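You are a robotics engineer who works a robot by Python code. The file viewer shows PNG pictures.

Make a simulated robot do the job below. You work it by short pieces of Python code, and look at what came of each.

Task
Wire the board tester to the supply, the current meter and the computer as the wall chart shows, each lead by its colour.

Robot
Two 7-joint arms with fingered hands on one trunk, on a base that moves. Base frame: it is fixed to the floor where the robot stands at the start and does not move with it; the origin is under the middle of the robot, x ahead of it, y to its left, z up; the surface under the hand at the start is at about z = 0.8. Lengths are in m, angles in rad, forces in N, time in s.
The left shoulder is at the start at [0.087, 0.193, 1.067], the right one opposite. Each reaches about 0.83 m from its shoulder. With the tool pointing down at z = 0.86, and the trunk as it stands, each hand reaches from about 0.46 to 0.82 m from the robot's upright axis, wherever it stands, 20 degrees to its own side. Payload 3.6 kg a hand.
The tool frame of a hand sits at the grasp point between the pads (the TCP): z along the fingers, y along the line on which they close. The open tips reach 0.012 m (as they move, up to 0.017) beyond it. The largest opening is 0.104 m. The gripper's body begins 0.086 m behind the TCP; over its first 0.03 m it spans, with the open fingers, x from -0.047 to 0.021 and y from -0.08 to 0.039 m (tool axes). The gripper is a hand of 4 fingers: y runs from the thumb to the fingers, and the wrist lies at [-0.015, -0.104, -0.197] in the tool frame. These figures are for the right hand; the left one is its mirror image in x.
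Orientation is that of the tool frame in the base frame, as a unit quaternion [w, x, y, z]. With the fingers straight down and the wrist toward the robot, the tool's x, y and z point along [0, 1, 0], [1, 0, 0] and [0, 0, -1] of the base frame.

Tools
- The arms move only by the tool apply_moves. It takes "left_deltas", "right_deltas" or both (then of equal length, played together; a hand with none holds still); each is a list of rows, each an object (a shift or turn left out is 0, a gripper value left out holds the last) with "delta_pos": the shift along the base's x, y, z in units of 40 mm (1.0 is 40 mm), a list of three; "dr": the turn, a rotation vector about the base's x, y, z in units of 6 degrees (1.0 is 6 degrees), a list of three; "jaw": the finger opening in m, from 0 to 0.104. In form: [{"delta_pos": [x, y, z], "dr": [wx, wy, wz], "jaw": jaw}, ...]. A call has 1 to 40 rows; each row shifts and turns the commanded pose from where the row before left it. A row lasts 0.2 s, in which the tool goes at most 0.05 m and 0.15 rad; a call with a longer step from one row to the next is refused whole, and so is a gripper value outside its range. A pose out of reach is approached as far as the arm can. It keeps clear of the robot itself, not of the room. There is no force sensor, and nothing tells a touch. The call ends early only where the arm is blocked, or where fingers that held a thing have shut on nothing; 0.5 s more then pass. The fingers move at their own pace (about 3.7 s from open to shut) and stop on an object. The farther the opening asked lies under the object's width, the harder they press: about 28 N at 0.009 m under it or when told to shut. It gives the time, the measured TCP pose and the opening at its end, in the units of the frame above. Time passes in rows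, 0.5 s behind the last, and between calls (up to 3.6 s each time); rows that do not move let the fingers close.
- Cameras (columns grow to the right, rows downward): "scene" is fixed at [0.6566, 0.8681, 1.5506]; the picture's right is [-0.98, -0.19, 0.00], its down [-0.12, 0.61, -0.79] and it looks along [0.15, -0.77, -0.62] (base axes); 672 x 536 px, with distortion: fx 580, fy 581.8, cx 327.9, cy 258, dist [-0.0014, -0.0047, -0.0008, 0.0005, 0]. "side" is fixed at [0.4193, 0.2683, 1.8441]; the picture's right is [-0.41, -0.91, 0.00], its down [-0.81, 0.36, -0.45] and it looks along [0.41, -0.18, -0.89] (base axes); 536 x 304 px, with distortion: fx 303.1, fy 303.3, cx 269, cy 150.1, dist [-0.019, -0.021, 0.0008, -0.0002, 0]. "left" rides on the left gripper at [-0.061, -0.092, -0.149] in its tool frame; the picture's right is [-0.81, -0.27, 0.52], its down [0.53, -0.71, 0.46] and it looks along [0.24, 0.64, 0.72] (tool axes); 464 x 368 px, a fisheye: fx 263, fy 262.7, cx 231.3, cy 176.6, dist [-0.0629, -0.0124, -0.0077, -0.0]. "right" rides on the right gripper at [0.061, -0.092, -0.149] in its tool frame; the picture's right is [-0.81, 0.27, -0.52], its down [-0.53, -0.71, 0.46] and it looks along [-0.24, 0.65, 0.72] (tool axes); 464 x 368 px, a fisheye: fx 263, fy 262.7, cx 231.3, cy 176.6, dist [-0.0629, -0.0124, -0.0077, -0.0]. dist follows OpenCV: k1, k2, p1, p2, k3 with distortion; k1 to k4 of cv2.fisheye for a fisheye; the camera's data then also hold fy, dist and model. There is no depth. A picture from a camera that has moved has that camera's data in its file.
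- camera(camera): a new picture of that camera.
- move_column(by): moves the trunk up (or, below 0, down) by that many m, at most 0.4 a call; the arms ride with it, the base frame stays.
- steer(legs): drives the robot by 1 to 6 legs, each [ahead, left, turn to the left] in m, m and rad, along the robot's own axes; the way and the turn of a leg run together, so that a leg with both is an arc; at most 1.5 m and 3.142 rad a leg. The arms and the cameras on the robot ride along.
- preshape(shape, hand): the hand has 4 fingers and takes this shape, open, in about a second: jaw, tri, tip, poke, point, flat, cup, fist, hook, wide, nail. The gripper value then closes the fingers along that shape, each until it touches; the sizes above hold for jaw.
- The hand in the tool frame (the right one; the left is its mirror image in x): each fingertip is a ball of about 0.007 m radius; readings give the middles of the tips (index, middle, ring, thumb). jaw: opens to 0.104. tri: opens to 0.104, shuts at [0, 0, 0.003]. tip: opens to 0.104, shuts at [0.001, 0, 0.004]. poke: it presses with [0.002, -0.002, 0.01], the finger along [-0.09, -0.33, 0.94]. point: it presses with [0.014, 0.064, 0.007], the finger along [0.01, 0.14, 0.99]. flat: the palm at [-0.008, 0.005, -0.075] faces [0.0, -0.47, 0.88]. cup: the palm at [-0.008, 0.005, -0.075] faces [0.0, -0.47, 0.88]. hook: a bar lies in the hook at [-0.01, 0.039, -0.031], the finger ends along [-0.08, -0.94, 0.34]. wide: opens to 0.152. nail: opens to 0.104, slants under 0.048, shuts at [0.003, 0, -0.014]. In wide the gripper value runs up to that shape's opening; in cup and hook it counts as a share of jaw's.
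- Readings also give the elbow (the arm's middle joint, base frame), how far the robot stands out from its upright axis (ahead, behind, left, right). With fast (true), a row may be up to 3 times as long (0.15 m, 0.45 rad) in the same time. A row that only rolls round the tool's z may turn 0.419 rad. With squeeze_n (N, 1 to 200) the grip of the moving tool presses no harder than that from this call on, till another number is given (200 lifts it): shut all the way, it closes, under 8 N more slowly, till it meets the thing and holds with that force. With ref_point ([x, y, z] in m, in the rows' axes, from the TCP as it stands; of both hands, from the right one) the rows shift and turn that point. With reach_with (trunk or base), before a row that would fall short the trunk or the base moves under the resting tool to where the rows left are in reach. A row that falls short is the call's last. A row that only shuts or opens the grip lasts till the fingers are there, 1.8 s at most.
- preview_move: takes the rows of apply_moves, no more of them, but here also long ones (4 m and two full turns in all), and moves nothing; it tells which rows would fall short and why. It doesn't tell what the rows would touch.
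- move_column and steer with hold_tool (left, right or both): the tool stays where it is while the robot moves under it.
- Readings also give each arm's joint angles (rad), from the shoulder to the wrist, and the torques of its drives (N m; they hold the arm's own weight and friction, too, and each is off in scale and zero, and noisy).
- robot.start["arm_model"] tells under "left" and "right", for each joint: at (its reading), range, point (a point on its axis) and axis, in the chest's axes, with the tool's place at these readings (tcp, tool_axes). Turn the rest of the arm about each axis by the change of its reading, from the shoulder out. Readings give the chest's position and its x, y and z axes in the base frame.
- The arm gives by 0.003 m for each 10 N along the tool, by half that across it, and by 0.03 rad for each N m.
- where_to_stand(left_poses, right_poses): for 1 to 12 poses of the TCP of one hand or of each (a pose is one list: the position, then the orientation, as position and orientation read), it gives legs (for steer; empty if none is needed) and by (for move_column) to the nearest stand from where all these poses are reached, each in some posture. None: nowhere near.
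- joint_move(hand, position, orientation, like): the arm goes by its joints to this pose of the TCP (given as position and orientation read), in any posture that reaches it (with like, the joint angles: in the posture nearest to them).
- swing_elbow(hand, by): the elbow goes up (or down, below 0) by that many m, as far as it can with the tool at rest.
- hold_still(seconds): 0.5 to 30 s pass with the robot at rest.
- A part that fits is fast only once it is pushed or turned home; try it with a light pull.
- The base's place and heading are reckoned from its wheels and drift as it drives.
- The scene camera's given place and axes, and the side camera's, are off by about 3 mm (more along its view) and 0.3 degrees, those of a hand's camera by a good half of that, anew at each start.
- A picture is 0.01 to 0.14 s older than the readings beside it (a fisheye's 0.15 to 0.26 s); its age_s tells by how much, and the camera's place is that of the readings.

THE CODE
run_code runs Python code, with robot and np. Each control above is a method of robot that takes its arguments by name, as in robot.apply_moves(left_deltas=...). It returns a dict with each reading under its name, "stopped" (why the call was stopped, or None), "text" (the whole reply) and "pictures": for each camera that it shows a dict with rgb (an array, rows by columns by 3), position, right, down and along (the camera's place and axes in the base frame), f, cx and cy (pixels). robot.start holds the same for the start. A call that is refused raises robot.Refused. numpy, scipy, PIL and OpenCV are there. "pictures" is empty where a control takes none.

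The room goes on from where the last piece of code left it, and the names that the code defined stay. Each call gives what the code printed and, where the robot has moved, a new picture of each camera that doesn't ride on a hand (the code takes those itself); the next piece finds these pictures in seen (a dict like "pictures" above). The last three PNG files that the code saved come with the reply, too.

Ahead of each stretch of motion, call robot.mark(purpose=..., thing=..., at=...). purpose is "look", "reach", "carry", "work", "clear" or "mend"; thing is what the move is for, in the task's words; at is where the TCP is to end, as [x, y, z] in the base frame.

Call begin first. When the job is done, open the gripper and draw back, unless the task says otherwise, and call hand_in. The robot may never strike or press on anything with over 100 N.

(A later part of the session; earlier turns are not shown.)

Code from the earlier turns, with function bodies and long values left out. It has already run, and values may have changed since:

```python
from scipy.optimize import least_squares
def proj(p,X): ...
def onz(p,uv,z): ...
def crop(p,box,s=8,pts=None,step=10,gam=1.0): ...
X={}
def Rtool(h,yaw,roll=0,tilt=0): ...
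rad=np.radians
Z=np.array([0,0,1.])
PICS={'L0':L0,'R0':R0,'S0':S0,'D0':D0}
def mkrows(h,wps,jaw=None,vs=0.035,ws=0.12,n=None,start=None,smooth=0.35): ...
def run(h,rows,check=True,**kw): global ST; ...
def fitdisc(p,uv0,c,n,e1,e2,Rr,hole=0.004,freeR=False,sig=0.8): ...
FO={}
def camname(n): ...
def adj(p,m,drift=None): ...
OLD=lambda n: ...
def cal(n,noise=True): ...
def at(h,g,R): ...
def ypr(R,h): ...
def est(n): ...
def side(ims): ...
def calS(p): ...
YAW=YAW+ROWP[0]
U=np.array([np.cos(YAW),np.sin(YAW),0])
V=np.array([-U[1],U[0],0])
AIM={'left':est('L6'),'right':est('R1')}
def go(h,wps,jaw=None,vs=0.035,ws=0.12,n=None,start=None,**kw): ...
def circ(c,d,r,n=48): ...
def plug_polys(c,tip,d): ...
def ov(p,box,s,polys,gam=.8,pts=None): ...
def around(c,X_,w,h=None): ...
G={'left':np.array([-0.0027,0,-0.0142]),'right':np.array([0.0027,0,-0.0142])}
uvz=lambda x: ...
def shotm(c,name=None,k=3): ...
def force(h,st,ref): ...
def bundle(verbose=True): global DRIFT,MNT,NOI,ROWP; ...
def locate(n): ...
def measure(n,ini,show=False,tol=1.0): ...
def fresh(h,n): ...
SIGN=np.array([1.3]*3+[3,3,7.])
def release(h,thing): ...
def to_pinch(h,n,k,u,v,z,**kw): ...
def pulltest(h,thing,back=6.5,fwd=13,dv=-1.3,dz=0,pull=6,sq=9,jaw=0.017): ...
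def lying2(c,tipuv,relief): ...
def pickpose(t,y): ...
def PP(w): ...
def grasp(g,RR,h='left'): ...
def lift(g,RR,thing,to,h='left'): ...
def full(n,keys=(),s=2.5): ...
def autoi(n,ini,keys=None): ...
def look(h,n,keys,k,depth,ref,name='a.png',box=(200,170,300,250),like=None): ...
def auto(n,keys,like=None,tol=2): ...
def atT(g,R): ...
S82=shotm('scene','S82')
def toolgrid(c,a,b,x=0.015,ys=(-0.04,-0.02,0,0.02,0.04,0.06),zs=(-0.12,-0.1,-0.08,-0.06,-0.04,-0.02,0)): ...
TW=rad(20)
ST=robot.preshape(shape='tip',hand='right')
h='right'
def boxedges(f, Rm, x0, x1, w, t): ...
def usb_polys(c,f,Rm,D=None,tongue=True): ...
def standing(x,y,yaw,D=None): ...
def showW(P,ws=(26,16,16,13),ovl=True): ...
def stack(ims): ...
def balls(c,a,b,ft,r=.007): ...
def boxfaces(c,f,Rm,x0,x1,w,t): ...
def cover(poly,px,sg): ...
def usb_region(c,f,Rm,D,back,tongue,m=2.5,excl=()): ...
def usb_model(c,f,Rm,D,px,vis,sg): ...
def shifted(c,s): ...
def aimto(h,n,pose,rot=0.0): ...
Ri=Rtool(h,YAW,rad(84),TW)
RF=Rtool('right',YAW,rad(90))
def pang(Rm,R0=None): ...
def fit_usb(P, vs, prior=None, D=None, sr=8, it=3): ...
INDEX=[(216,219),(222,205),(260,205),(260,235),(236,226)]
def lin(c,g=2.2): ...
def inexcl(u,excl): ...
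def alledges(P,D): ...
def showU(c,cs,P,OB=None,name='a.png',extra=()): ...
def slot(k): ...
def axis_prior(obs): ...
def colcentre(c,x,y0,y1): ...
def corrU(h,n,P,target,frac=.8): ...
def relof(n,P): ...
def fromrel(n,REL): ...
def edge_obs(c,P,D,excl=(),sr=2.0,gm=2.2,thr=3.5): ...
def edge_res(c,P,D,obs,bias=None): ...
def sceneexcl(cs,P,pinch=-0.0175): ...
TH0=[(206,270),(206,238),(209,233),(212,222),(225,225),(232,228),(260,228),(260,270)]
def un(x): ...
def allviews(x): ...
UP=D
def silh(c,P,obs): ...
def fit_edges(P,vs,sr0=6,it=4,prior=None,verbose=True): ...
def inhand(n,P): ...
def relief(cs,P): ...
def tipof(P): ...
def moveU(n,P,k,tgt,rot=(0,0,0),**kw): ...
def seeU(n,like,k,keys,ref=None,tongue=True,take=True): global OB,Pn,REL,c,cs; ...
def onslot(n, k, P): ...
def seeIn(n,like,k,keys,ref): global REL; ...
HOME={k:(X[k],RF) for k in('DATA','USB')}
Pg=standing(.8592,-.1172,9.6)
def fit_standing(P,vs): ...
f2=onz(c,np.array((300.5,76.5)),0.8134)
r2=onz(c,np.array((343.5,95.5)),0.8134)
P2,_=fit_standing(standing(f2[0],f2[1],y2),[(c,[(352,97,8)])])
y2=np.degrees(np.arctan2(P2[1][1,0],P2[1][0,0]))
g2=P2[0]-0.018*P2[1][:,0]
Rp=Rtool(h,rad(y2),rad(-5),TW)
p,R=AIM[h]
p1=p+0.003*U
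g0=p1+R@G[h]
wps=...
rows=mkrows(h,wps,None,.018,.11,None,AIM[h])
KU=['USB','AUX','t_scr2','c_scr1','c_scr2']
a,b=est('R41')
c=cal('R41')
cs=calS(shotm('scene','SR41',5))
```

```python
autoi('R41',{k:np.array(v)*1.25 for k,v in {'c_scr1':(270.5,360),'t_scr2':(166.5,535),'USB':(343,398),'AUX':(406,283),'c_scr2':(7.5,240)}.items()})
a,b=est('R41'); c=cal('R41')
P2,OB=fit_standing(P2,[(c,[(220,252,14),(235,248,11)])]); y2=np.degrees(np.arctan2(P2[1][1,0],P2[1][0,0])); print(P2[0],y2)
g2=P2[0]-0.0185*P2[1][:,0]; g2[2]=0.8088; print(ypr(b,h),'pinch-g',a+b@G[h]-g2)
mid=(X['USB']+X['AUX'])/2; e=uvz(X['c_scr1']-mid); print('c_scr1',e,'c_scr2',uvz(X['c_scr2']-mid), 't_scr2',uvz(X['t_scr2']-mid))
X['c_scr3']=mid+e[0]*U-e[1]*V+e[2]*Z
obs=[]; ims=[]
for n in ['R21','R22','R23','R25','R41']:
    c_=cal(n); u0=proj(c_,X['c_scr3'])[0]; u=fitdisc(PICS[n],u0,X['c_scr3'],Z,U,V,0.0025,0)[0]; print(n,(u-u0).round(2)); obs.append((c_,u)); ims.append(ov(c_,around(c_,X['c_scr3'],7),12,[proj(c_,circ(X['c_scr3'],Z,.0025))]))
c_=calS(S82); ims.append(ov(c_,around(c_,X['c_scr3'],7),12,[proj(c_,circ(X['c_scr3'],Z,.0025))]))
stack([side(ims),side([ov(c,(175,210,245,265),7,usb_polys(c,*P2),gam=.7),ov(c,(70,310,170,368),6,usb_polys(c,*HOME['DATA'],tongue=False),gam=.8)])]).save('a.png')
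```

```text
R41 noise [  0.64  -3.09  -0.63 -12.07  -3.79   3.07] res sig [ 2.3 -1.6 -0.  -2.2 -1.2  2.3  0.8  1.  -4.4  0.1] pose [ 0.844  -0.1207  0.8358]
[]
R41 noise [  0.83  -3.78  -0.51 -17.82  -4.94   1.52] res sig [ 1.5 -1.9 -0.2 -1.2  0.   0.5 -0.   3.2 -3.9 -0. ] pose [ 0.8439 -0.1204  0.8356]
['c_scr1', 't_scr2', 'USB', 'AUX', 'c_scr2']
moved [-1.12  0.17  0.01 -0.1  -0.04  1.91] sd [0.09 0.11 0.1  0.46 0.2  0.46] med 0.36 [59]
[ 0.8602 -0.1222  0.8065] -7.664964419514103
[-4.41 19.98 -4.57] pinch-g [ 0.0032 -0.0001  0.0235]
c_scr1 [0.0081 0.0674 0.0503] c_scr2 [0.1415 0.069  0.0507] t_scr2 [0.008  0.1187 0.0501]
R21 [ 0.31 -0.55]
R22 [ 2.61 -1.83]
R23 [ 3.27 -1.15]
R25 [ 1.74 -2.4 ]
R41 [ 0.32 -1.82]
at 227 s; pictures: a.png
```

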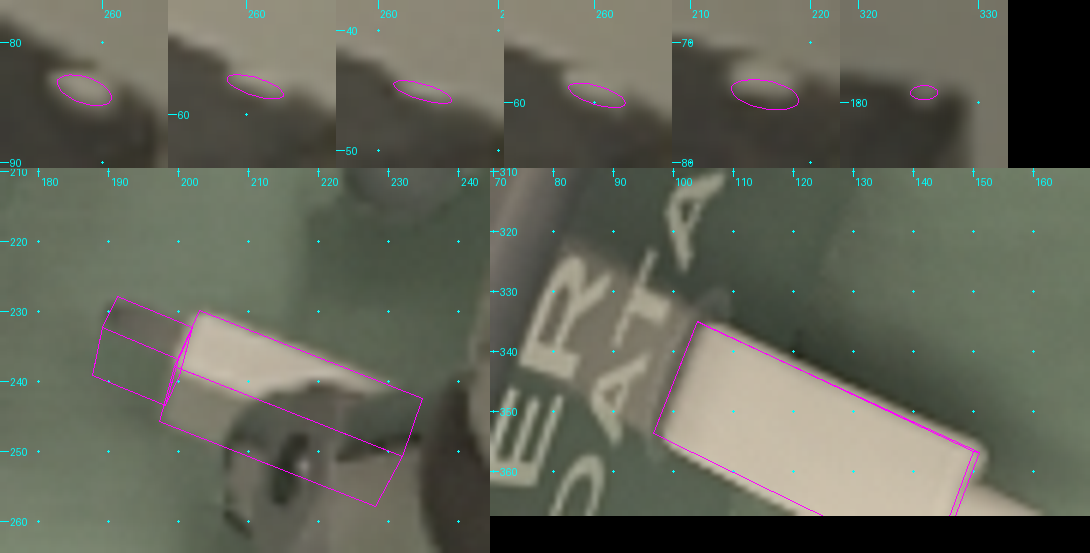

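```python
FO['R41']['c_scr3']=np.array((216.0,72.9)); FO['R21']['c_scr3']=proj(cal('R21'),X['c_scr3'])[0]+[.1,-.3]
def remeasure(n,keys):
    c_=cal(n); measure(n,{k:proj(c_,X[k])[0] for k in keys},False,tol=2.5)
for n in ['R21','R22','R23','R24','R25']: remeasure(n,['c_scr2'])
names=['R0','R1','R17','R20','R21','R22','R23','R24','R25','R26','R28','R31','R32','R33','R41','L65','L66']; names=[n for n in names if n in FO and not OLD(n)]
keys=['c_scr1','c_scr2','c_scr3','t_scr2','USB','AUX','DATA','t_scr4','b2']; sg=np.array([.3,2,.6,.3,.25,.4,.2,1,.5])
def f(x):
    XX=dict(X); XX.update({k:X[k]+x[3*i:3*i+3]*1e-3 for i,k in enumerate(keys)}); o=3*len(keys); r=[x[:o]/np.repeat(sg,3)]
    for i,n in enumerate(names):
        e=x[o+6*i:o+6*i+6]; c_=adj(PICS[n],MNT[camname(n)]+e*1e-3); ks=[k for k in FO[n] if k in XX]; Q=np.array([XX[k] for k in ks])
        r.append(((proj(c_,Q)-np.array([FO[n][k] for k in ks]))/np.hypot(.2,263*0.0001/np.linalg.norm(Q-c_['position'],axis=1))[:,None]).ravel()); r.append(e/SIGN/1.4)
    return np.concatenate(r)
so=least_squares(f,np.r_[np.zeros(3*len(keys)),np.concatenate([NOI[n]*1e3 for n in names])],loss='soft_l1',f_scale=1.5,max_nfev=15)
print({k:so.x[3*i:3*i+3].round(2) for i,k in enumerate(keys)})
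for i,k in enumerate(keys): X[k]=X[k]+so.x[3*i:3*i+3]*1e-3
for i,n in enumerate(names): NOI[n]=so.x[3*len(keys)+6*i:][:6]*1e-3
locate('R41'); a,b=est('R41'); c=cal('R41')
P2,OB=fit_standing(standing(.8614,-.1223,-5.8),[(c,[(220,252,14),(235,248,11)])]); y2=np.degrees(np.arctan2(P2[1][1,0],P2[1][0,0])); print(P2[0],y2)
g2=P2[0]-0.0185*P2[1][:,0]; g2[2]=0.8088; print(ypr(b,h),'pinch-g',a+b@G[h]-g2, 'est-aim',a-AIM[h][0])
a_,b_=est('R24'); print('R24 pinch z',(a_+b_@G[h])[2])
side([ov(c,(175,210,245,265),7,usb_polys(c,*P2),gam=.7),ov(c,(70,310,170,368),6,usb_polys(c,X['DATA'],RF,tongue=False),gam=.8)]).save('a.png')
```

```text
{'c_scr1': array([-0.27,  0.18,  0.16]), 'c_scr2': array([-0.2 , -0.5 ,  0.02]), 'c_scr3': array([ 0.29, -0.03,  0.12]), 't_scr2': array([-0.31,  0.04,  0.48]), 'USB': array([-0.09, -0.04, -0.21]), 'AUX': array([ 0.07, -0.06, -0.5 ]), 'DATA': array([-0.02,  0.14, -0.04]), 't_scr4': array([ 0.44, -0.29, -0.17]), 'b2': array([-0.33, -0.24, -0.13])}
R41 noise [  1.13  -4.06   0.1  -21.98  -7.31   4.16] res sig [ 1.4 -1.8 -0.3 -0.5  0.6 -0.2 -0.2  1.9 -3.7 -0.4 -0.3  1. ] pose [ 0.8439 -0.1204  0.8349]
moved [-1.    0.66  0.   -0.17 -0.04  1.95] sd [0.09 0.11 0.1  0.46 0.2  0.46] med 0.36 [59]
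[ 0.8604 -0.1216  0.8065] -7.748418567909085
[-4.58 20.12 -4.28] pinch-g [ 0.0032 -0.0006  0.0228] est-aim [0.0018 0.0008 0.0018]
R24 pinch z 0.8084980344762331
at 227 s; pictures: a.png
```

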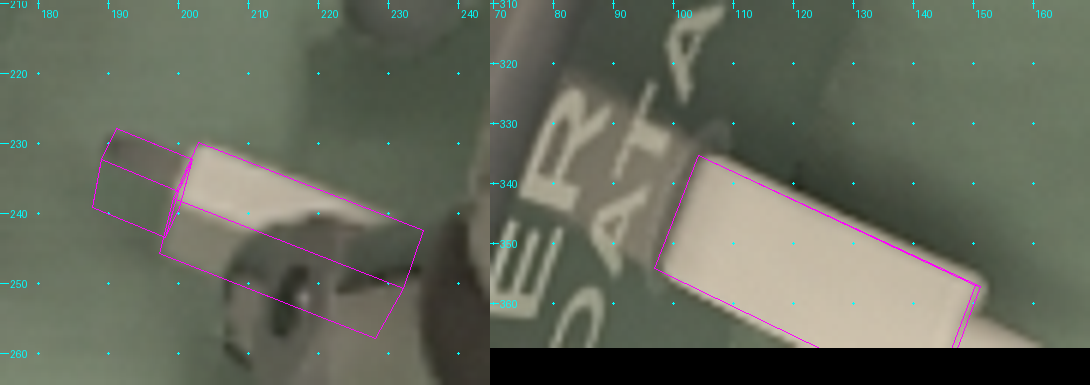

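```python
KU=['USB','t_scr2','c_scr1']
y2=-6.6
w=aimto(h,'R41',at(h,g2+0.0005*Z,Rtool(h,rad(y2),rad(-4.5),TW)),rot=1)
go(h,[w],vs=.008)
print(force(h,ST,PICS['R41']['st']))
fresh(h,'R42'); auto('R42',KU,like='R41'); a,b=est('R42'); print(ypr(b,h),'pinch-g',a+b@G[h]-g2); c=cal('R42')
side([ov(c,(175,190,265,270),6,usb_polys(c,*P2),gam=.7),crop(PICS['R23'],(175,190,265,270),6,gam=.7)]).save('a.png')
```

```text
right t 228.4 p [ 0.8384 -0.1198  0.8135] yaw -4.67 pitch 20.18 roll -5.23 w 0.0239 stopped None
  tips [[0.0002, 0.0193, 0.004], [-0.0093, -0.0045, -0.0473], [-0.0251, -0.0075, -0.0552], [0.0007, -0.0185, 0.0032]]
  q [2.107, 0.885, -1.751, 1.861, -2.332, 1.843, -0.469] tau [10.98, 0.31, 4.57, 0.52, 0.02, 0.09, -0.1] elbow [0.5745, -0.195, 1.0472] chest [0.3739, 0.2392, 1.0794]
  aim [ 0.839  -0.1205  0.8109] [-4.33 19.74 -5.83]
[-0.3 -0.  -5.4]
R42 [ 0.8391 -0.1192  0.813 ] [-4.4  20.21 -5.51]
R42 noise [-1.06 -0.57  0.92  2.58  0.27 -1.71] res sig [ 0.3 -1.1  0.1 -0.1 -0.5  1.1] pose [ 0.8402 -0.1205  0.8128]
['USB', 't_scr2', 'c_scr1']
[-4.26 20.16 -5.66] pinch-g [-0.0006 -0.0008  0.0006]
at 228 s; pictures: scene, side, a.png
```

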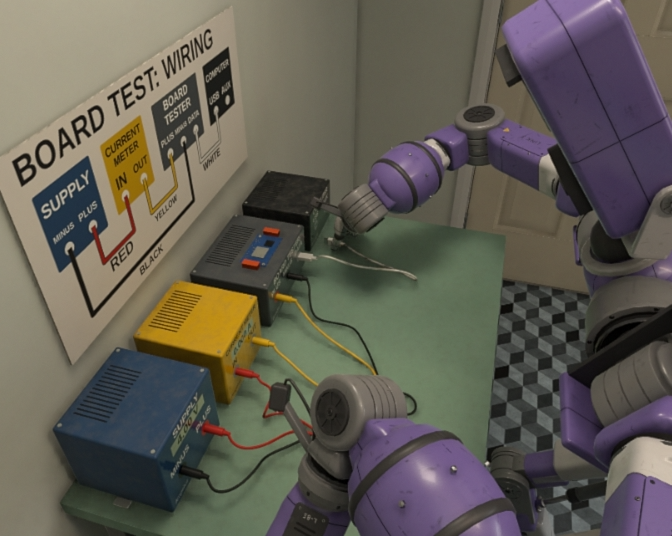

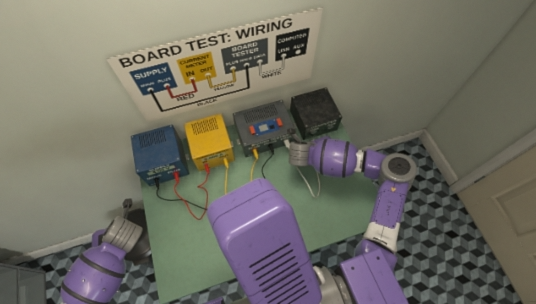

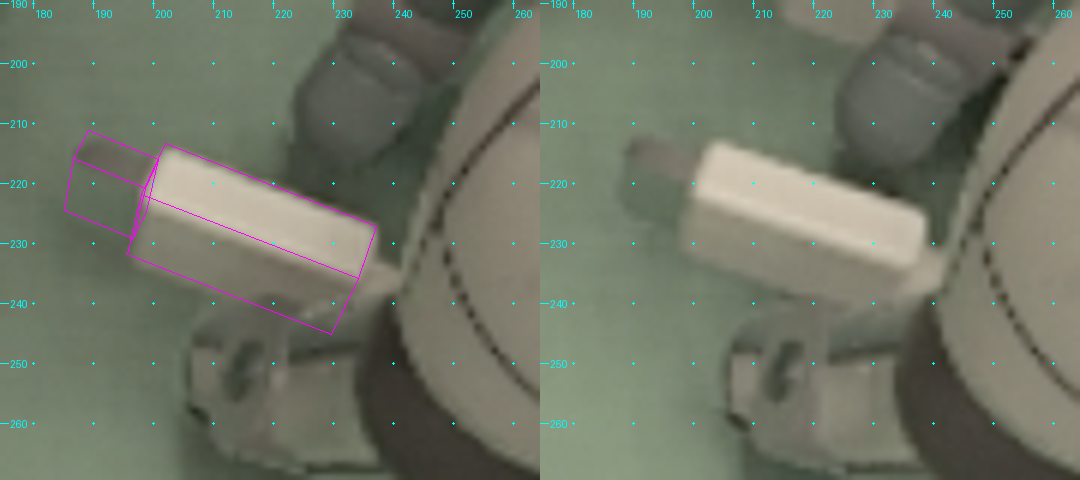

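```python
p,R=AIM[h]; p1=p+0.0012*Z
run(h,mkrows(h,[(p1,R)],None,n=1,start=(p,R))+[{'jaw':0.0}],check=False,squeeze_n=9); AIM[h]=(p1,R)
assert ST['right_grip_width']>0.0018
fresh(h,'R43'); auto('R43',KU,like='R42')
P43,_=fit_edges(P2,[(cal('R43'),[TH0,INDEX])],sr0=np.array([1,.3,3]),prior=lambda f,R:np.array([(f[2]-P2[0][2])/.0001])); print(inhand('R43',P43)); REL=relof('R43',P43)
robot.mark(purpose='carry',thing='white lead plug to the computer USB',at=at(h,X['USB']-0.018*U,Ri)[0].tolist())
go(h,[(p1+0.018*Z,R)],n=2)
fresh(h,'R44'); auto('R44',KU,like='R43'); c=cal('R44'); cs=calS(shotm('scene','SR44',5)); Pn=fromrel('R44',REL)
side([ov(cal('R43'),(175,195,250,260),6,usb_polys(cal('R43'),*P43),gam=.8),ov(c,(175,195,250,260),6,usb_polys(c,*Pn),gam=.8),ov(cs,around(cs,Pn[0],14),13,usb_polys(cs,*Pn),gam=.7)]).save('a.png')
```

```text
right t 230.3 p [ 0.8398 -0.12    0.8132] yaw -4.51 pitch 19.83 roll -5.50 w 0.0056 stopped None
  tips [[0.0007, 0.0067, 0.0034], [-0.0089, -0.0035, -0.0522], [-0.0247, -0.007, -0.0601], [0.0005, -0.0117, 0.0027]]
  q [2.105, 0.885, -1.751, 1.857, -2.33, 1.843, -0.475] tau [13.08, -0.34, 5.47, 0.52, -0.33, 0.42, -0.05] elbow [0.5761, -0.1937, 1.0473] chest [0.3741, 0.2391, 1.0793]
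R43 [ 0.8398 -0.1207  0.8133] [-4.46 19.96 -5.68]
R43 noise [-0.54  0.63  1.44  1.07 -0.27 -2.05] res sig [-0.1 -0.7  0.2 -0.1 -0.1  0.8] pose [ 0.8401 -0.1214  0.8119]
['USB', 't_scr2', 'c_scr1']
moved [-0.47 -0.73 -0.   -1.41  0.06 -0.56] sd [0.08 0.13 0.1  0.91 0.3  0.97] med 0.33 [54]
in-hand [ 3.8 -0.   0.9] TCP in plug [-0.0187  0.0008 -0.002 ]
right t 231.2 p [ 0.8388 -0.1201  0.8306] yaw -4.39 pitch 19.82 roll -5.52 w 0.0047 stopped None
  tips [[0.0007, 0.0067, 0.0034], [-0.0079, -0.0031, -0.0565], [-0.025, -0.006, -0.0635], [0.0007, -0.013, 0.0033]]
  q [2.135, 0.897, -1.733, 1.873, -2.309, 1.869, -0.497] tau [14.36, -0.1, 6.17, 0.52, -0.61, 0.46, -0.03] elbow [0.5754, -0.1979, 1.0525] chest [0.3742, 0.2389, 1.0793]
  aim [ 0.839  -0.1205  0.8301] [-4.33 19.74 -5.83]
R44 [ 0.8391 -0.1219  0.8314] [-4.4  19.92 -5.62]
R44 noise [-1.69  4.57  3.55 -0.13 -1.19 -4.6 ] res sig [-0.3 -0.6  0.5 -0.4 -0.2  1.4] pose [ 0.8393 -0.121   0.8254]
['USB', 't_scr2', 'c_scr1']
at 231 s; pictures: scene, side, a.png
```

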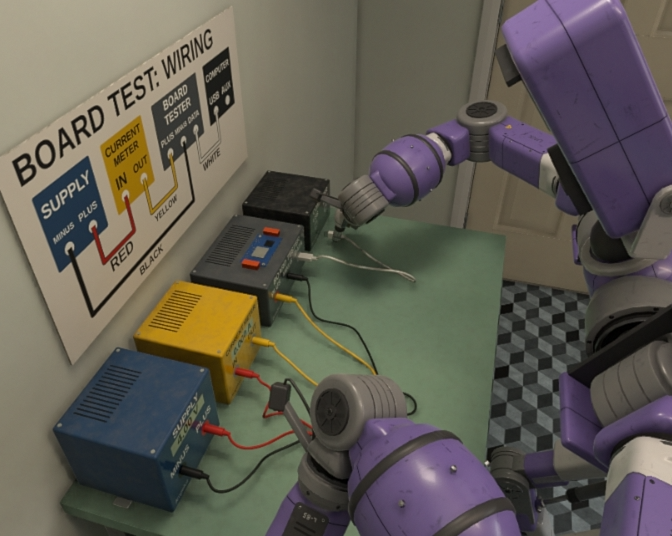

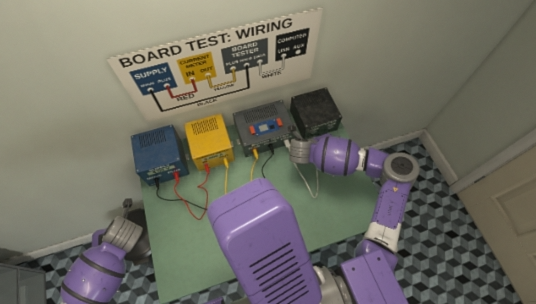

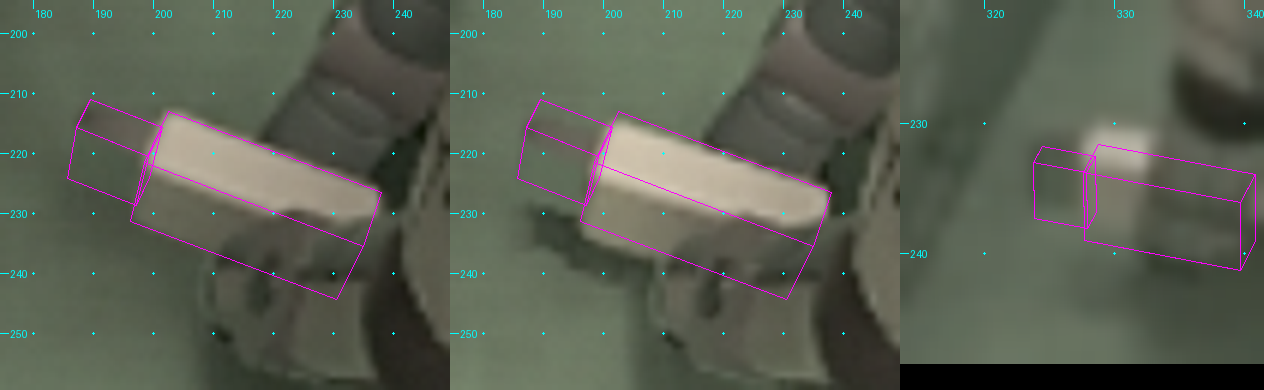

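```python
Rs=Rtool(h,YAW,rad(81),TW)
go(h,[at(h,X['USB']-0.048*U+0.001*Z,Rtool(h,YAW,rad(22),TW)),at(h,X['USB']-0.045*U+0.004*Z,Rs)],vs=.02,ws=.11)
fresh(h,'R45'); cs=calS(shotm('scene','SR45',5))
NOI['R45']=NOI['R26'].copy()
full('R45',['DATA','USB','AUX','t_scr1','t_scr2','c_scr1','c_scr2','c_scr3','b1']).save('a.png')
side([crop(PICS['R45'],(170,195,250,255),7,gam=.6),crop(cs,around(cs,X['USB']-0.03*U,26,18),12,gam=.7)]).save('b.png')
```

```text
right t 234.5 p [ 0.8418 -0.1244  0.846 ] yaw -25.18 pitch 3.08 roll 81.46 w 0.0067 stopped None
  tips [[0.0015, 0.0086, 0.0041], [-0.0087, -0.003, -0.0551], [-0.025, -0.006, -0.0635], [0.0003, -0.0135, 0.0039]]
  q [1.81, 1.281, -1.386, 1.384, -0.881, 1.087, -1.396] tau [11.24, 4.54, 7.03, 0.76, 0.67, -0.35, -0.08] elbow [0.4631, -0.2513, 1.0298] chest [0.3743, 0.2389, 1.0795]
  aim [ 0.8411 -0.1241  0.8465] [-25.06   3.07  81.53]
R45 [ 0.842  -0.126   0.8453] [-25.36   3.11  81.34]
at 235 s; pictures: scene, side, a.png, b.png
```

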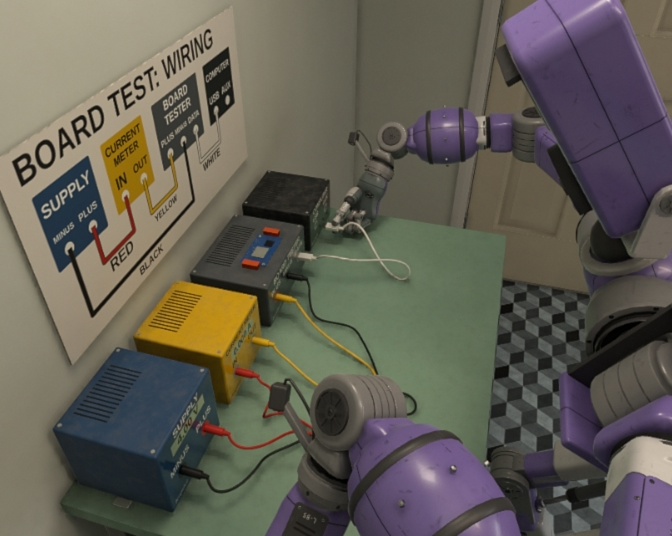

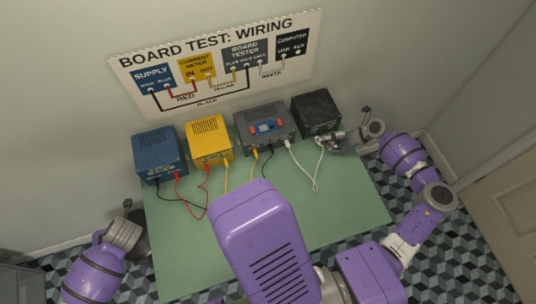

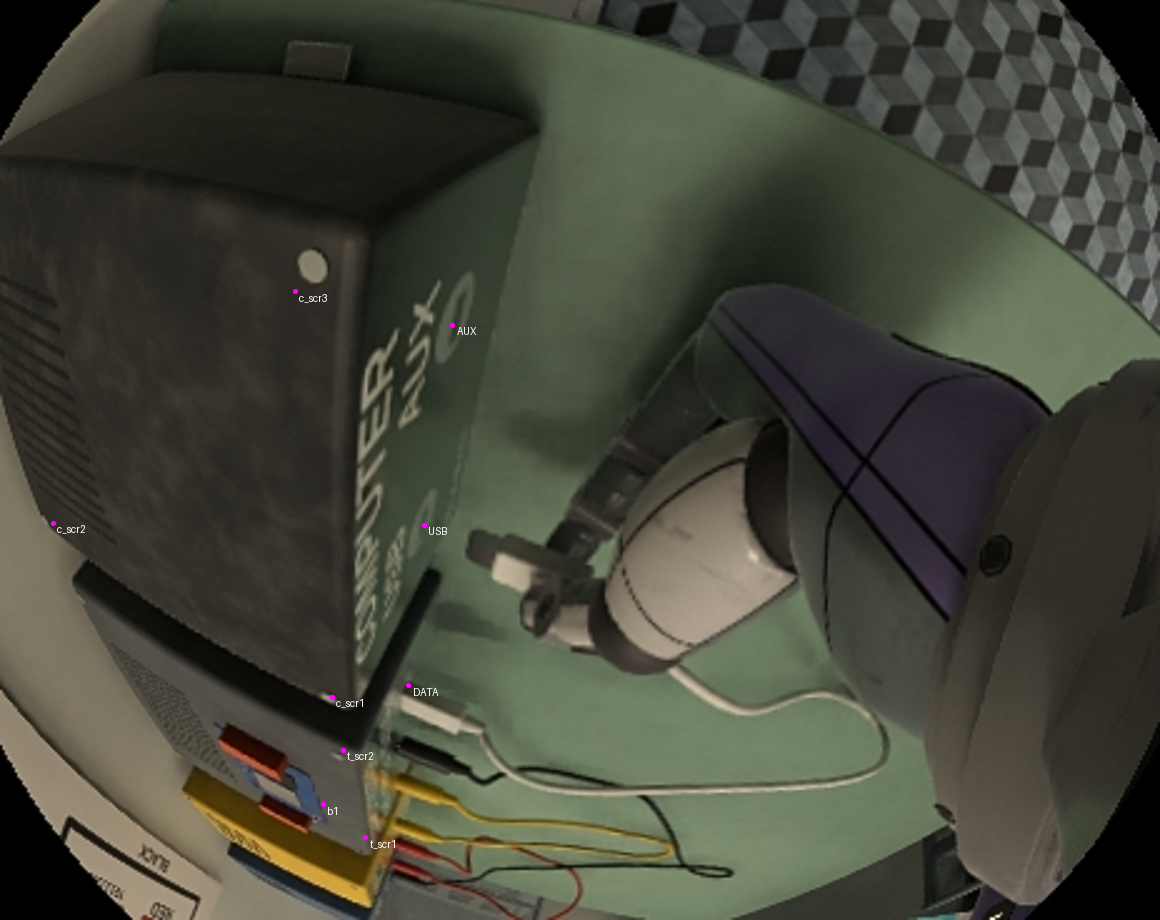

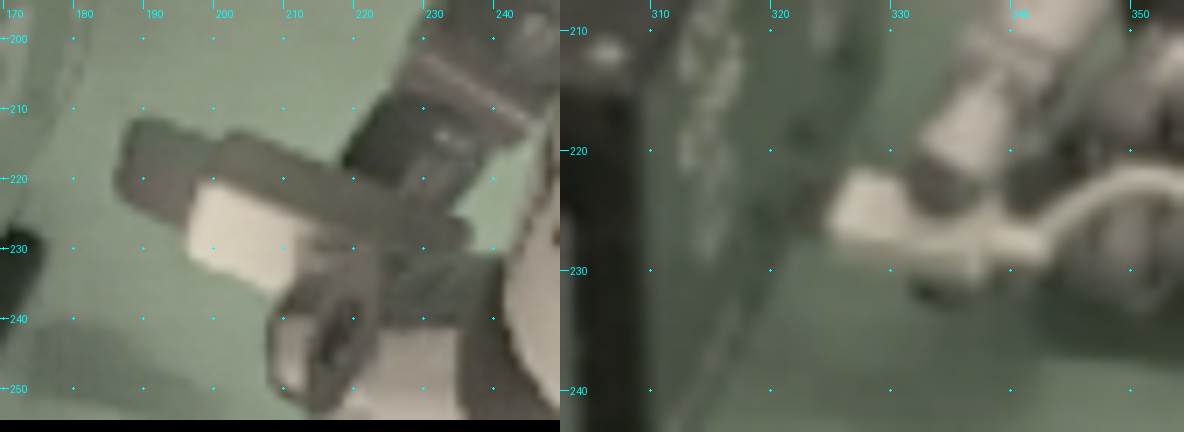

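```python
autoi('R45',{'c_scr1':(326,698),'t_scr2':(337,755),'USB':(423,522),'AUX':(455,317),'c_scr3':(313,266)})
c=cal('R45'); print({k:(FO['R45'][k]-proj(c,X[k])[0]).round(2) for k in FO['R45']})
stack([side([ov(c,around(c,X[k],10),12,[proj(c,circ(X[k],Z,.0025))],gam=.7) for k in['c_scr3','c_scr1','t_scr2','t_scr1']]),side([ov(c,around(c,X[k],22),8,[proj(c,circ(X[k],U,.0106)),proj(c,slot(k))],gam=.7) for k in['AUX','USB']]+[ov(c,around(c,X['DATA']-.012*U,22),8,usb_polys(c,X['DATA'],RF,tongue=False),gam=.7)])]).save('b.png')
Pr=fromrel('R45',REL); print('rigid tip',uvz(tipof(Pr)-X['USB']),pang(Pr[1]))
Pn,OB=fit_edges(Pr,[(c,[TH0,INDEX]),(cs,sceneexcl(cs,Pr,-.018))],sr0=np.array([2,4,4]),prior=axis_prior([(cs,relief(cs,Pr),(0,0,0),.0004),(c,(235.5,226.2),(0,UP['T']/2,-UP['W']/2),.0002)]))
print('fit tip  ',uvz(tipof(Pn)-X['USB']),pang(Pn[1]),inhand('R45',Pn))
showU(c,cs,Pn,OB,extra=[slot('USB'),circ(X['USB'],U,.0106)])
```

```text
R45 noise [ -2.95   1.96   3.15  18.37  12.05 -11.83] res sig [ 1.1 -0.3  0.3 -1.9 -0.4  1.6  1.4 -0.9 -7.7  0.9] pose [ 0.8431 -0.1245  0.8417]
[]
R45 noise [-3.62  2.83  1.81 23.58 17.46 -6.02] res sig [-0.   0.4  0.3 -3.2  1.   0.7  0.8 -0.8 -4.8  1.1] pose [ 0.8429 -0.1253  0.8425]
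['c_scr1', 't_scr2', 'USB', 'AUX', 'c_scr3']
{'c_scr1': array([ 0.  , -0.12]), 't_scr2': array([-0.09,  0.94]), 'USB': array([-0.34, -0.25]), 'AUX': array([-0.31,  0.31]), 'c_scr3': array([ 2.83, -0.68])}
rigid tip [-0.0153  0.0012 -0.    ] about U -7.0 V 1.1 Z 0.2
moved [ 0.15 -1.73  0.73  1.28  0.5   1.13] sd [0.07 0.2  0.17 0.6  0.61 0.47] med 0.35 [64, 7]
fit tip   [-0.015  -0.0006  0.0005] about U -5.7 V 2.2 Z -0.4 in-hand [5.1 0.4 2. ] TCP in plug [-0.0189  0.0017 -0.0005]
at 235 s; pictures: b.png, a.png
```

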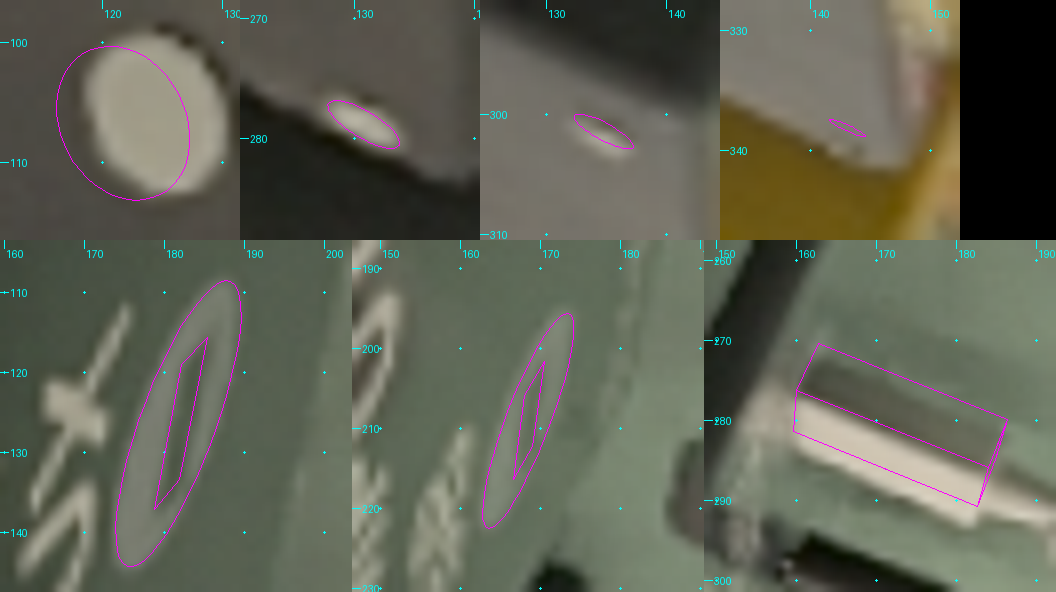

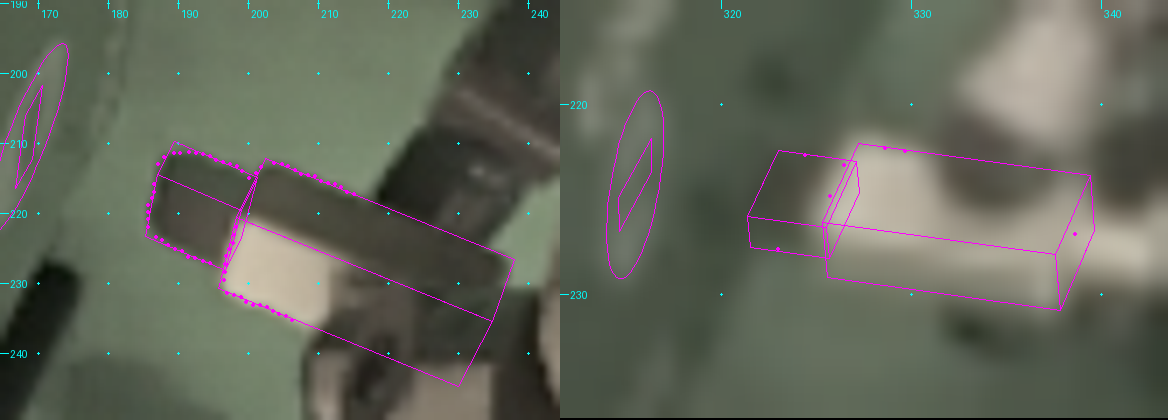

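```python
u3=FO['R45'].pop('c_scr3'); locate('R45'); c=cal('R45')
x3=onz(c,u3,X['c_scr1'][2]); print('c_scr3 shift',uvz(x3-X['c_scr3']), uvz(x3-X['c_scr1']))
stack([side([ov(c,around(c,X[k],10),12,[proj(c,circ(X[k],Z,.0025))],gam=.7) for k in['c_scr3','c_scr1','t_scr2','t_scr1']]),side([ov(c,around(c,X[k],22),8,[proj(c,circ(X[k],U,.0106)),proj(c,slot(k))],gam=.7) for k in['AUX','USB']]+[ov(c,around(c,X['DATA']-.012*U,22),8,usb_polys(c,X['DATA'],RF,tongue=False)+plug_polys(c,X['TM']+.014*U,U)[:1],gam=.7)])]).save('b.png')
Pr=fromrel('R45',REL); print('rigid tip',uvz(tipof(Pr)-X['USB']),pang(Pr[1]))
Pn,OB=fit_edges(Pr,[(c,[TH0,INDEX]),(cs,sceneexcl(cs,Pr,-.018))],sr0=np.array([2,4,4]),prior=axis_prior([(cs,relief(cs,Pr),(0,0,0),.0004),(c,(235.5,226.2),(0,UP['T']/2,-UP['W']/2),.0002)]))
print('fit tip  ',uvz(tipof(Pn)-X['USB']),pang(Pn[1]),inhand('R45',Pn))
showU(c,cs,Pn,OB,extra=[slot('USB'),circ(X['USB'],U,.0106)])
print(uvz(X['USB']-X['DATA']),uvz(X['AUX']-X['USB']))
for k in ['USB','AUX']:
    u0=proj(cs,X[k])[0]; print(k,(fitdisc(PICS['SR45'],u0,X[k],U,V,Z,0.0106,0)[0]-u0).round(2))
```

```text
R45 noise [ -1.56  -0.48   4.5    6.2    3.45 -10.9 ] res sig [-0.8  0.9  1.2 -5.7  1.1  0.8 -1.3 -0.2] pose [ 0.8434 -0.124   0.8409]
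c_scr3 shift [-0.0035 -0.0024  0.    ] [-0.0029 -0.1374  0.    ]
rigid tip [-0.0149  0.0025 -0.0013] about U -5.8 V 0.6 Z 0.1
moved [-0.19 -3.23  1.94  0.31  0.46  1.17] sd [0.07 0.2  0.16 0.57 0.63 0.48] med 0.49 [64, 8]
fit tip   [-0.0148 -0.0008  0.0005] about U -5.5 V 1.7 Z -0.4 in-hand [4.1 0.4 2.1] TCP in plug [-0.0187  0.0028  0.0012]
[ 0.0002 -0.1132 -0.0003] [ 0.0002 -0.0705 -0.0003]
USB [-0.16 -7.41]
AUX [-0.33 -0.16]
at 235 s; pictures: b.png, a.png
```

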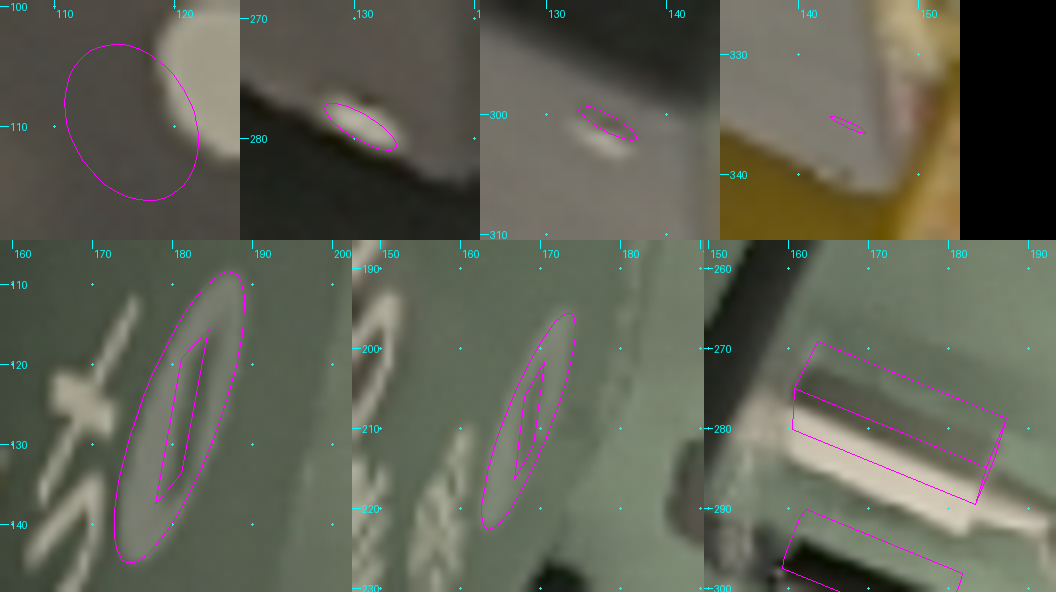

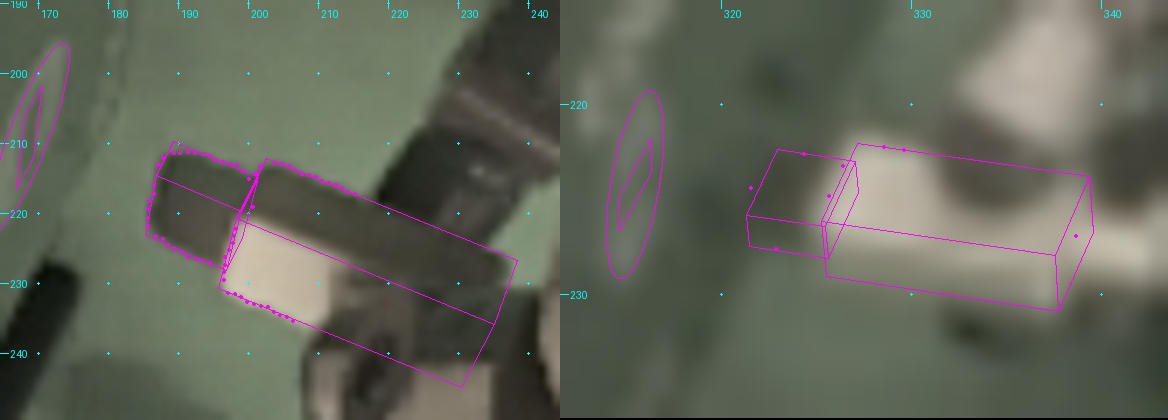

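```python
SIGN=np.array([3,3,3,20,20,20.])
FO['R45']['c_scr3']=u3; locate('R45'); c=cal('R45'); print({k:(FO['R45'][k]-proj(c,X[k])[0]).round(2) for k in FO['R45']})
stack([side([ov(c,around(c,X[k],10),12,[proj(c,circ(X[k],Z,.0025))],gam=.7) for k in['c_scr3','c_scr1','t_scr2','t_scr1']]),side([ov(c,around(c,X[k],22),8,[proj(c,circ(X[k],U,.0106)),proj(c,slot(k))],gam=.7) for k in['AUX','USB']]+[ov(c,around(c,X['DATA']-.012*U,22),8,usb_polys(c,X['DATA'],RF,tongue=False)+plug_polys(c,X['TM']+.014*U,U)[:1],gam=.7)])]).save('b.png')
Pr=fromrel('R45',REL); print('rigid tip',uvz(tipof(Pr)-X['USB']),pang(Pr[1]))
Pn,OB=fit_edges(Pr,[(c,[TH0,INDEX]),(cs,sceneexcl(cs,Pr,-.018))],sr0=np.array([2,4,4]),prior=axis_prior([(cs,relief(cs,Pr),(0,0,0),.0004),(c,(235.5,226.2),(0,UP['T']/2,-UP['W']/2),.0002)]))
print('fit tip  ',uvz(tipof(Pn)-X['USB']),pang(Pn[1]),inhand('R45',Pn),'hand',pang(est('R45')[1],Rtool(h,YAW,rad(90),TW)))
showU(c,cs,Pn,OB,extra=[slot('USB'),circ(X['USB'],U,.0106)])
```

```text
R45 noise [-4.96  4.69 -0.17 33.06 28.66  0.71] res sig [ 0.5  0.5 -0.1 -1.3 -0.3  1.1  0.2 -0.2 -0.4 -0.2] pose [ 0.8422 -0.1264  0.8438]
{'c_scr1': array([-0.16, -0.16]), 't_scr2': array([0.02, 0.39]), 'USB': array([ 0.1 , -0.36]), 'AUX': array([-0.09,  0.09]), 'c_scr3': array([0.22, 0.13])}
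rigid tip [-0.0158  0.      0.0009] about U -7.7 V 1.6 Z 0.2
moved [ 0.39 -0.62 -0.21  2.05  1.02  0.64] sd [0.07 0.21 0.18 0.63 0.63 0.49] med 0.53 [64, 7]
fit tip   [-0.0154 -0.0008  0.0006] about U -5.7 V 2.2 Z -0.9 in-hand [5.9 1.  1.6] TCP in plug [-0.0191  0.0007 -0.0019] hand about U -11.5 V 0.7 Z 0.3
at 235 s; pictures: b.png, a.png
```

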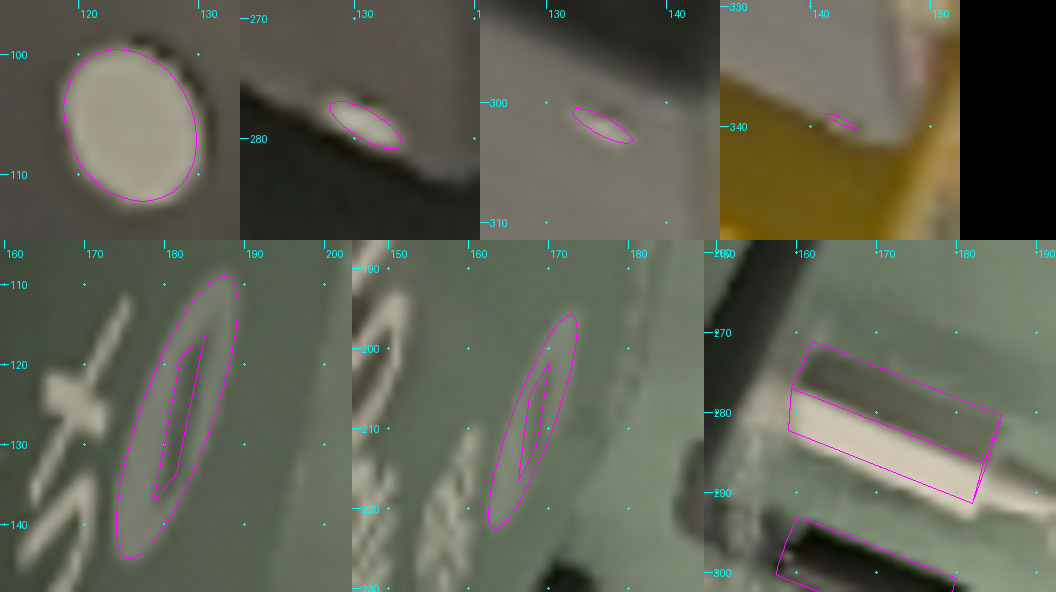

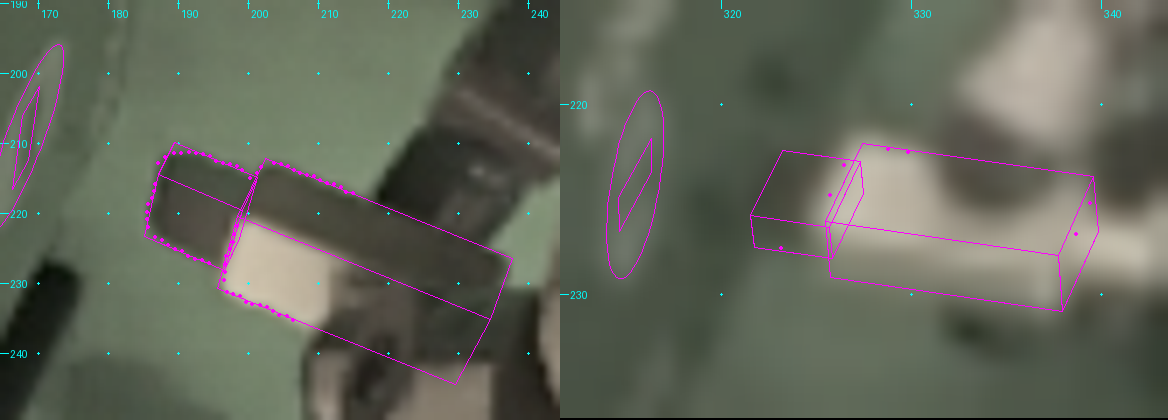

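```python
REL=relof('R45',Pn); KU=['c_scr3','c_scr1','t_scr2','AUX']
seeU('R46','R45','USB',KU+['USB'])
print(np.abs(np.asarray(PICS['R46']['rgb'],float)-PICS['R45']['rgb']).mean(), FO['R46']['c_scr3']-FO['R45']['c_scr3'])
```

```text
R46 [ 0.842  -0.126   0.8453] [-25.36   3.11  81.34]
R46 noise [-5.01  5.12 -0.46 35.68 29.63  1.42] res sig [ 0.  -0.6  0.3  0.7 -0.3 -0.7 -0.  -0.1 -0.5  1.3  0.4 -0.   0.  -0.6] pose [ 0.8421 -0.1266  0.8439]
['c_scr3', 'c_scr1', 't_scr2', 'AUX', 'USB', 'chip1', 'chip2']
rigid tip [-0.0154 -0.001   0.0007] about U -5.8 V 2.2 Z -0.9 F [0. 0. 0.]
moved [ 0.05  0.13 -0.12  0.33 -0.   -0.77] sd [0.07 0.24 0.21 0.56 0.63 0.54] med 0.59 [66, 7]
fit tip   [-0.0154 -0.0008  0.0007] about U -5.5 V 1.5 Z -0.9 in-hand [6.2 1.  0.8] TCP in plug [-0.0191  0.0003 -0.002 ]
1.840523097826087 [-0.0065 -0.0032]
at 235 s; pictures: a.png
```

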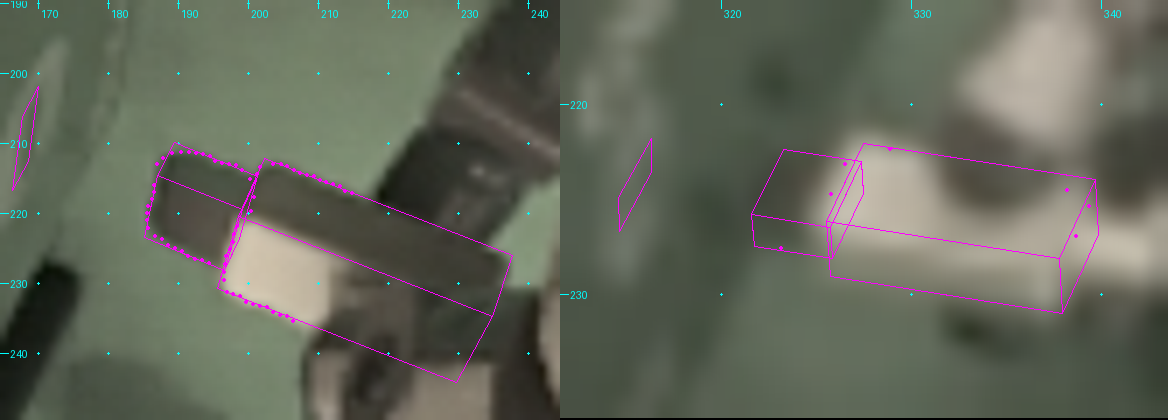

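```python
def settle():
    global ST
    ST=robot.hold_still(seconds=0.5)
REL=relof('R46',Pn); settle()
seeU('R47','R33','USB',KU+['USB'],ref='R46')
print(FO['R47']['c_scr3']-FO['R45']['c_scr3'],'hand',pang(est('R47')[1],Rtool(h,YAW,rad(90),TW)))
```

```text
R47 [ 0.8418 -0.1259  0.8456] [-25.38   3.16  81.28]
R47 noise [-2.4  -2.79  0.66 -4.48  9.19 -2.93] res sig [-0.1 -0.7  0.2  0.2  0.3 -0.9 -0.   0.1 -0.4  1.1] pose [ 0.843  -0.127   0.8442]
['c_scr3', 'c_scr1', 't_scr2', 'AUX', 'USB']
rigid tip [-0.0145 -0.0011  0.0014] about U -3.0 V 1.0 Z -0.9 F [ 0.   0.3 -0.3]
moved [-0.04 -0.08  0.1  -0.03 -0.24  0.48] sd [0.07 0.26 0.21 0.57 0.61 0.54] med 0.57 [65, 8]
fit tip   [-0.0145 -0.0011  0.0014] about U -3.1 V 1.5 Z -0.7 in-hand [6.2 0.8 1.3] TCP in plug [-0.0191  0.0006 -0.0018]
[-4.2582 10.0515] hand about U -9.2 V 0.3 Z 0.2
at 235 s; pictures: scene, side, a.png
```

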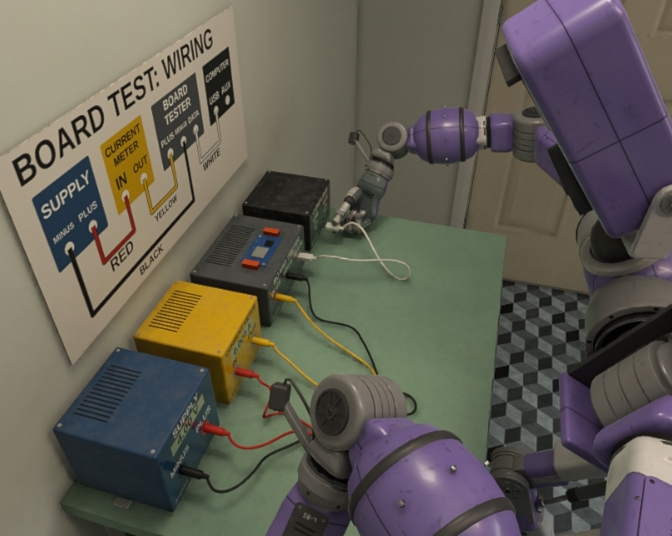

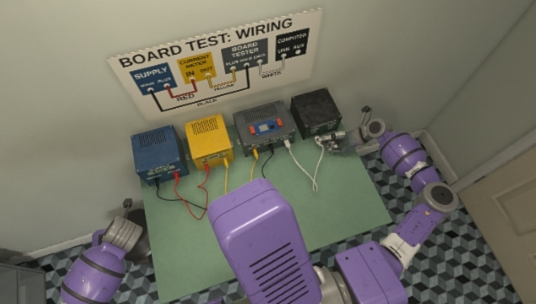

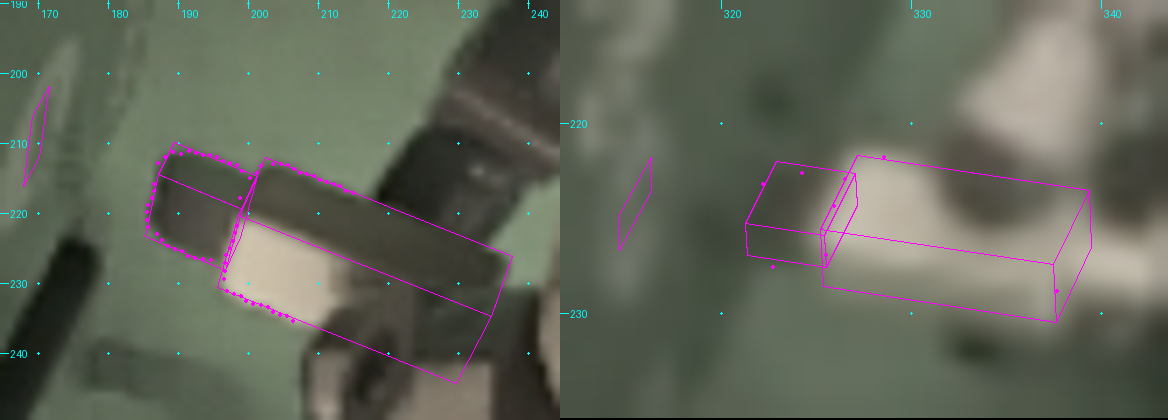

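```python
REL=relof('R47',Pn)
moveU('R47',Pn,'USB',(-3.0,0,0),rot=(3.1,-1.2,0.7),vs=.004,ws=.03); settle()
seeU('R48','R47','USB',KU)
```

```text
right t 236.2 p [ 0.8535 -0.1235  0.8421] yaw -24.82 pitch 2.74 roll 84.71 w 0.0067 stopped None
  tips [[0.0015, 0.0086, 0.0041], [-0.0087, -0.003, -0.0551], [-0.025, -0.006, -0.0635], [0.0003, -0.0135, 0.0039]]
  q [1.78, 1.23, -1.365, 1.286, -0.812, 1.112, -1.477] tau [12.32, 3.77, 6.62, 0.58, 0.67, -0.14, -0.07] elbow [0.4765, -0.248, 1.0215] chest [0.3741, 0.2401, 1.0779]
  aim [ 0.8527 -0.1244  0.8442] [-24.54   3.16  84.86]
R48 [ 0.8532 -0.1271  0.8433] [-24.79   2.99  84.55]
R48 noise [-2.71 -2.7   2.32 -6.53 10.97  3.04] res sig [-0.2 -1.8  0.9  1.6  0.2 -1.1 -0.5  1.5 -0.1  0.1 -0.3 -0.5] pose [ 0.8546 -0.1266  0.841 ]
['c_scr3', 'c_scr1', 't_scr2', 'AUX', 'chip1', 'chip2']
rigid tip [-0.0031  0.0006 -0.0012] about U 0.1 V 0.9 Z -0.1 F [-0.7 -0.1  0.2]
moved [-0.16 -0.44  0.35  0.51 -0.47 -0.21] sd [0.07 0.24 0.17 0.6  0.64 0.56] med 0.47 [67, 8]
fit tip   [-0.0032  0.0002 -0.0008] about U 0.7 V 0.7 Z 0.4 in-hand [6.7 0.3 1. ] TCP in plug [-0.019   0.0009 -0.0012]
at 237 s; pictures: scene, side, a.png
```

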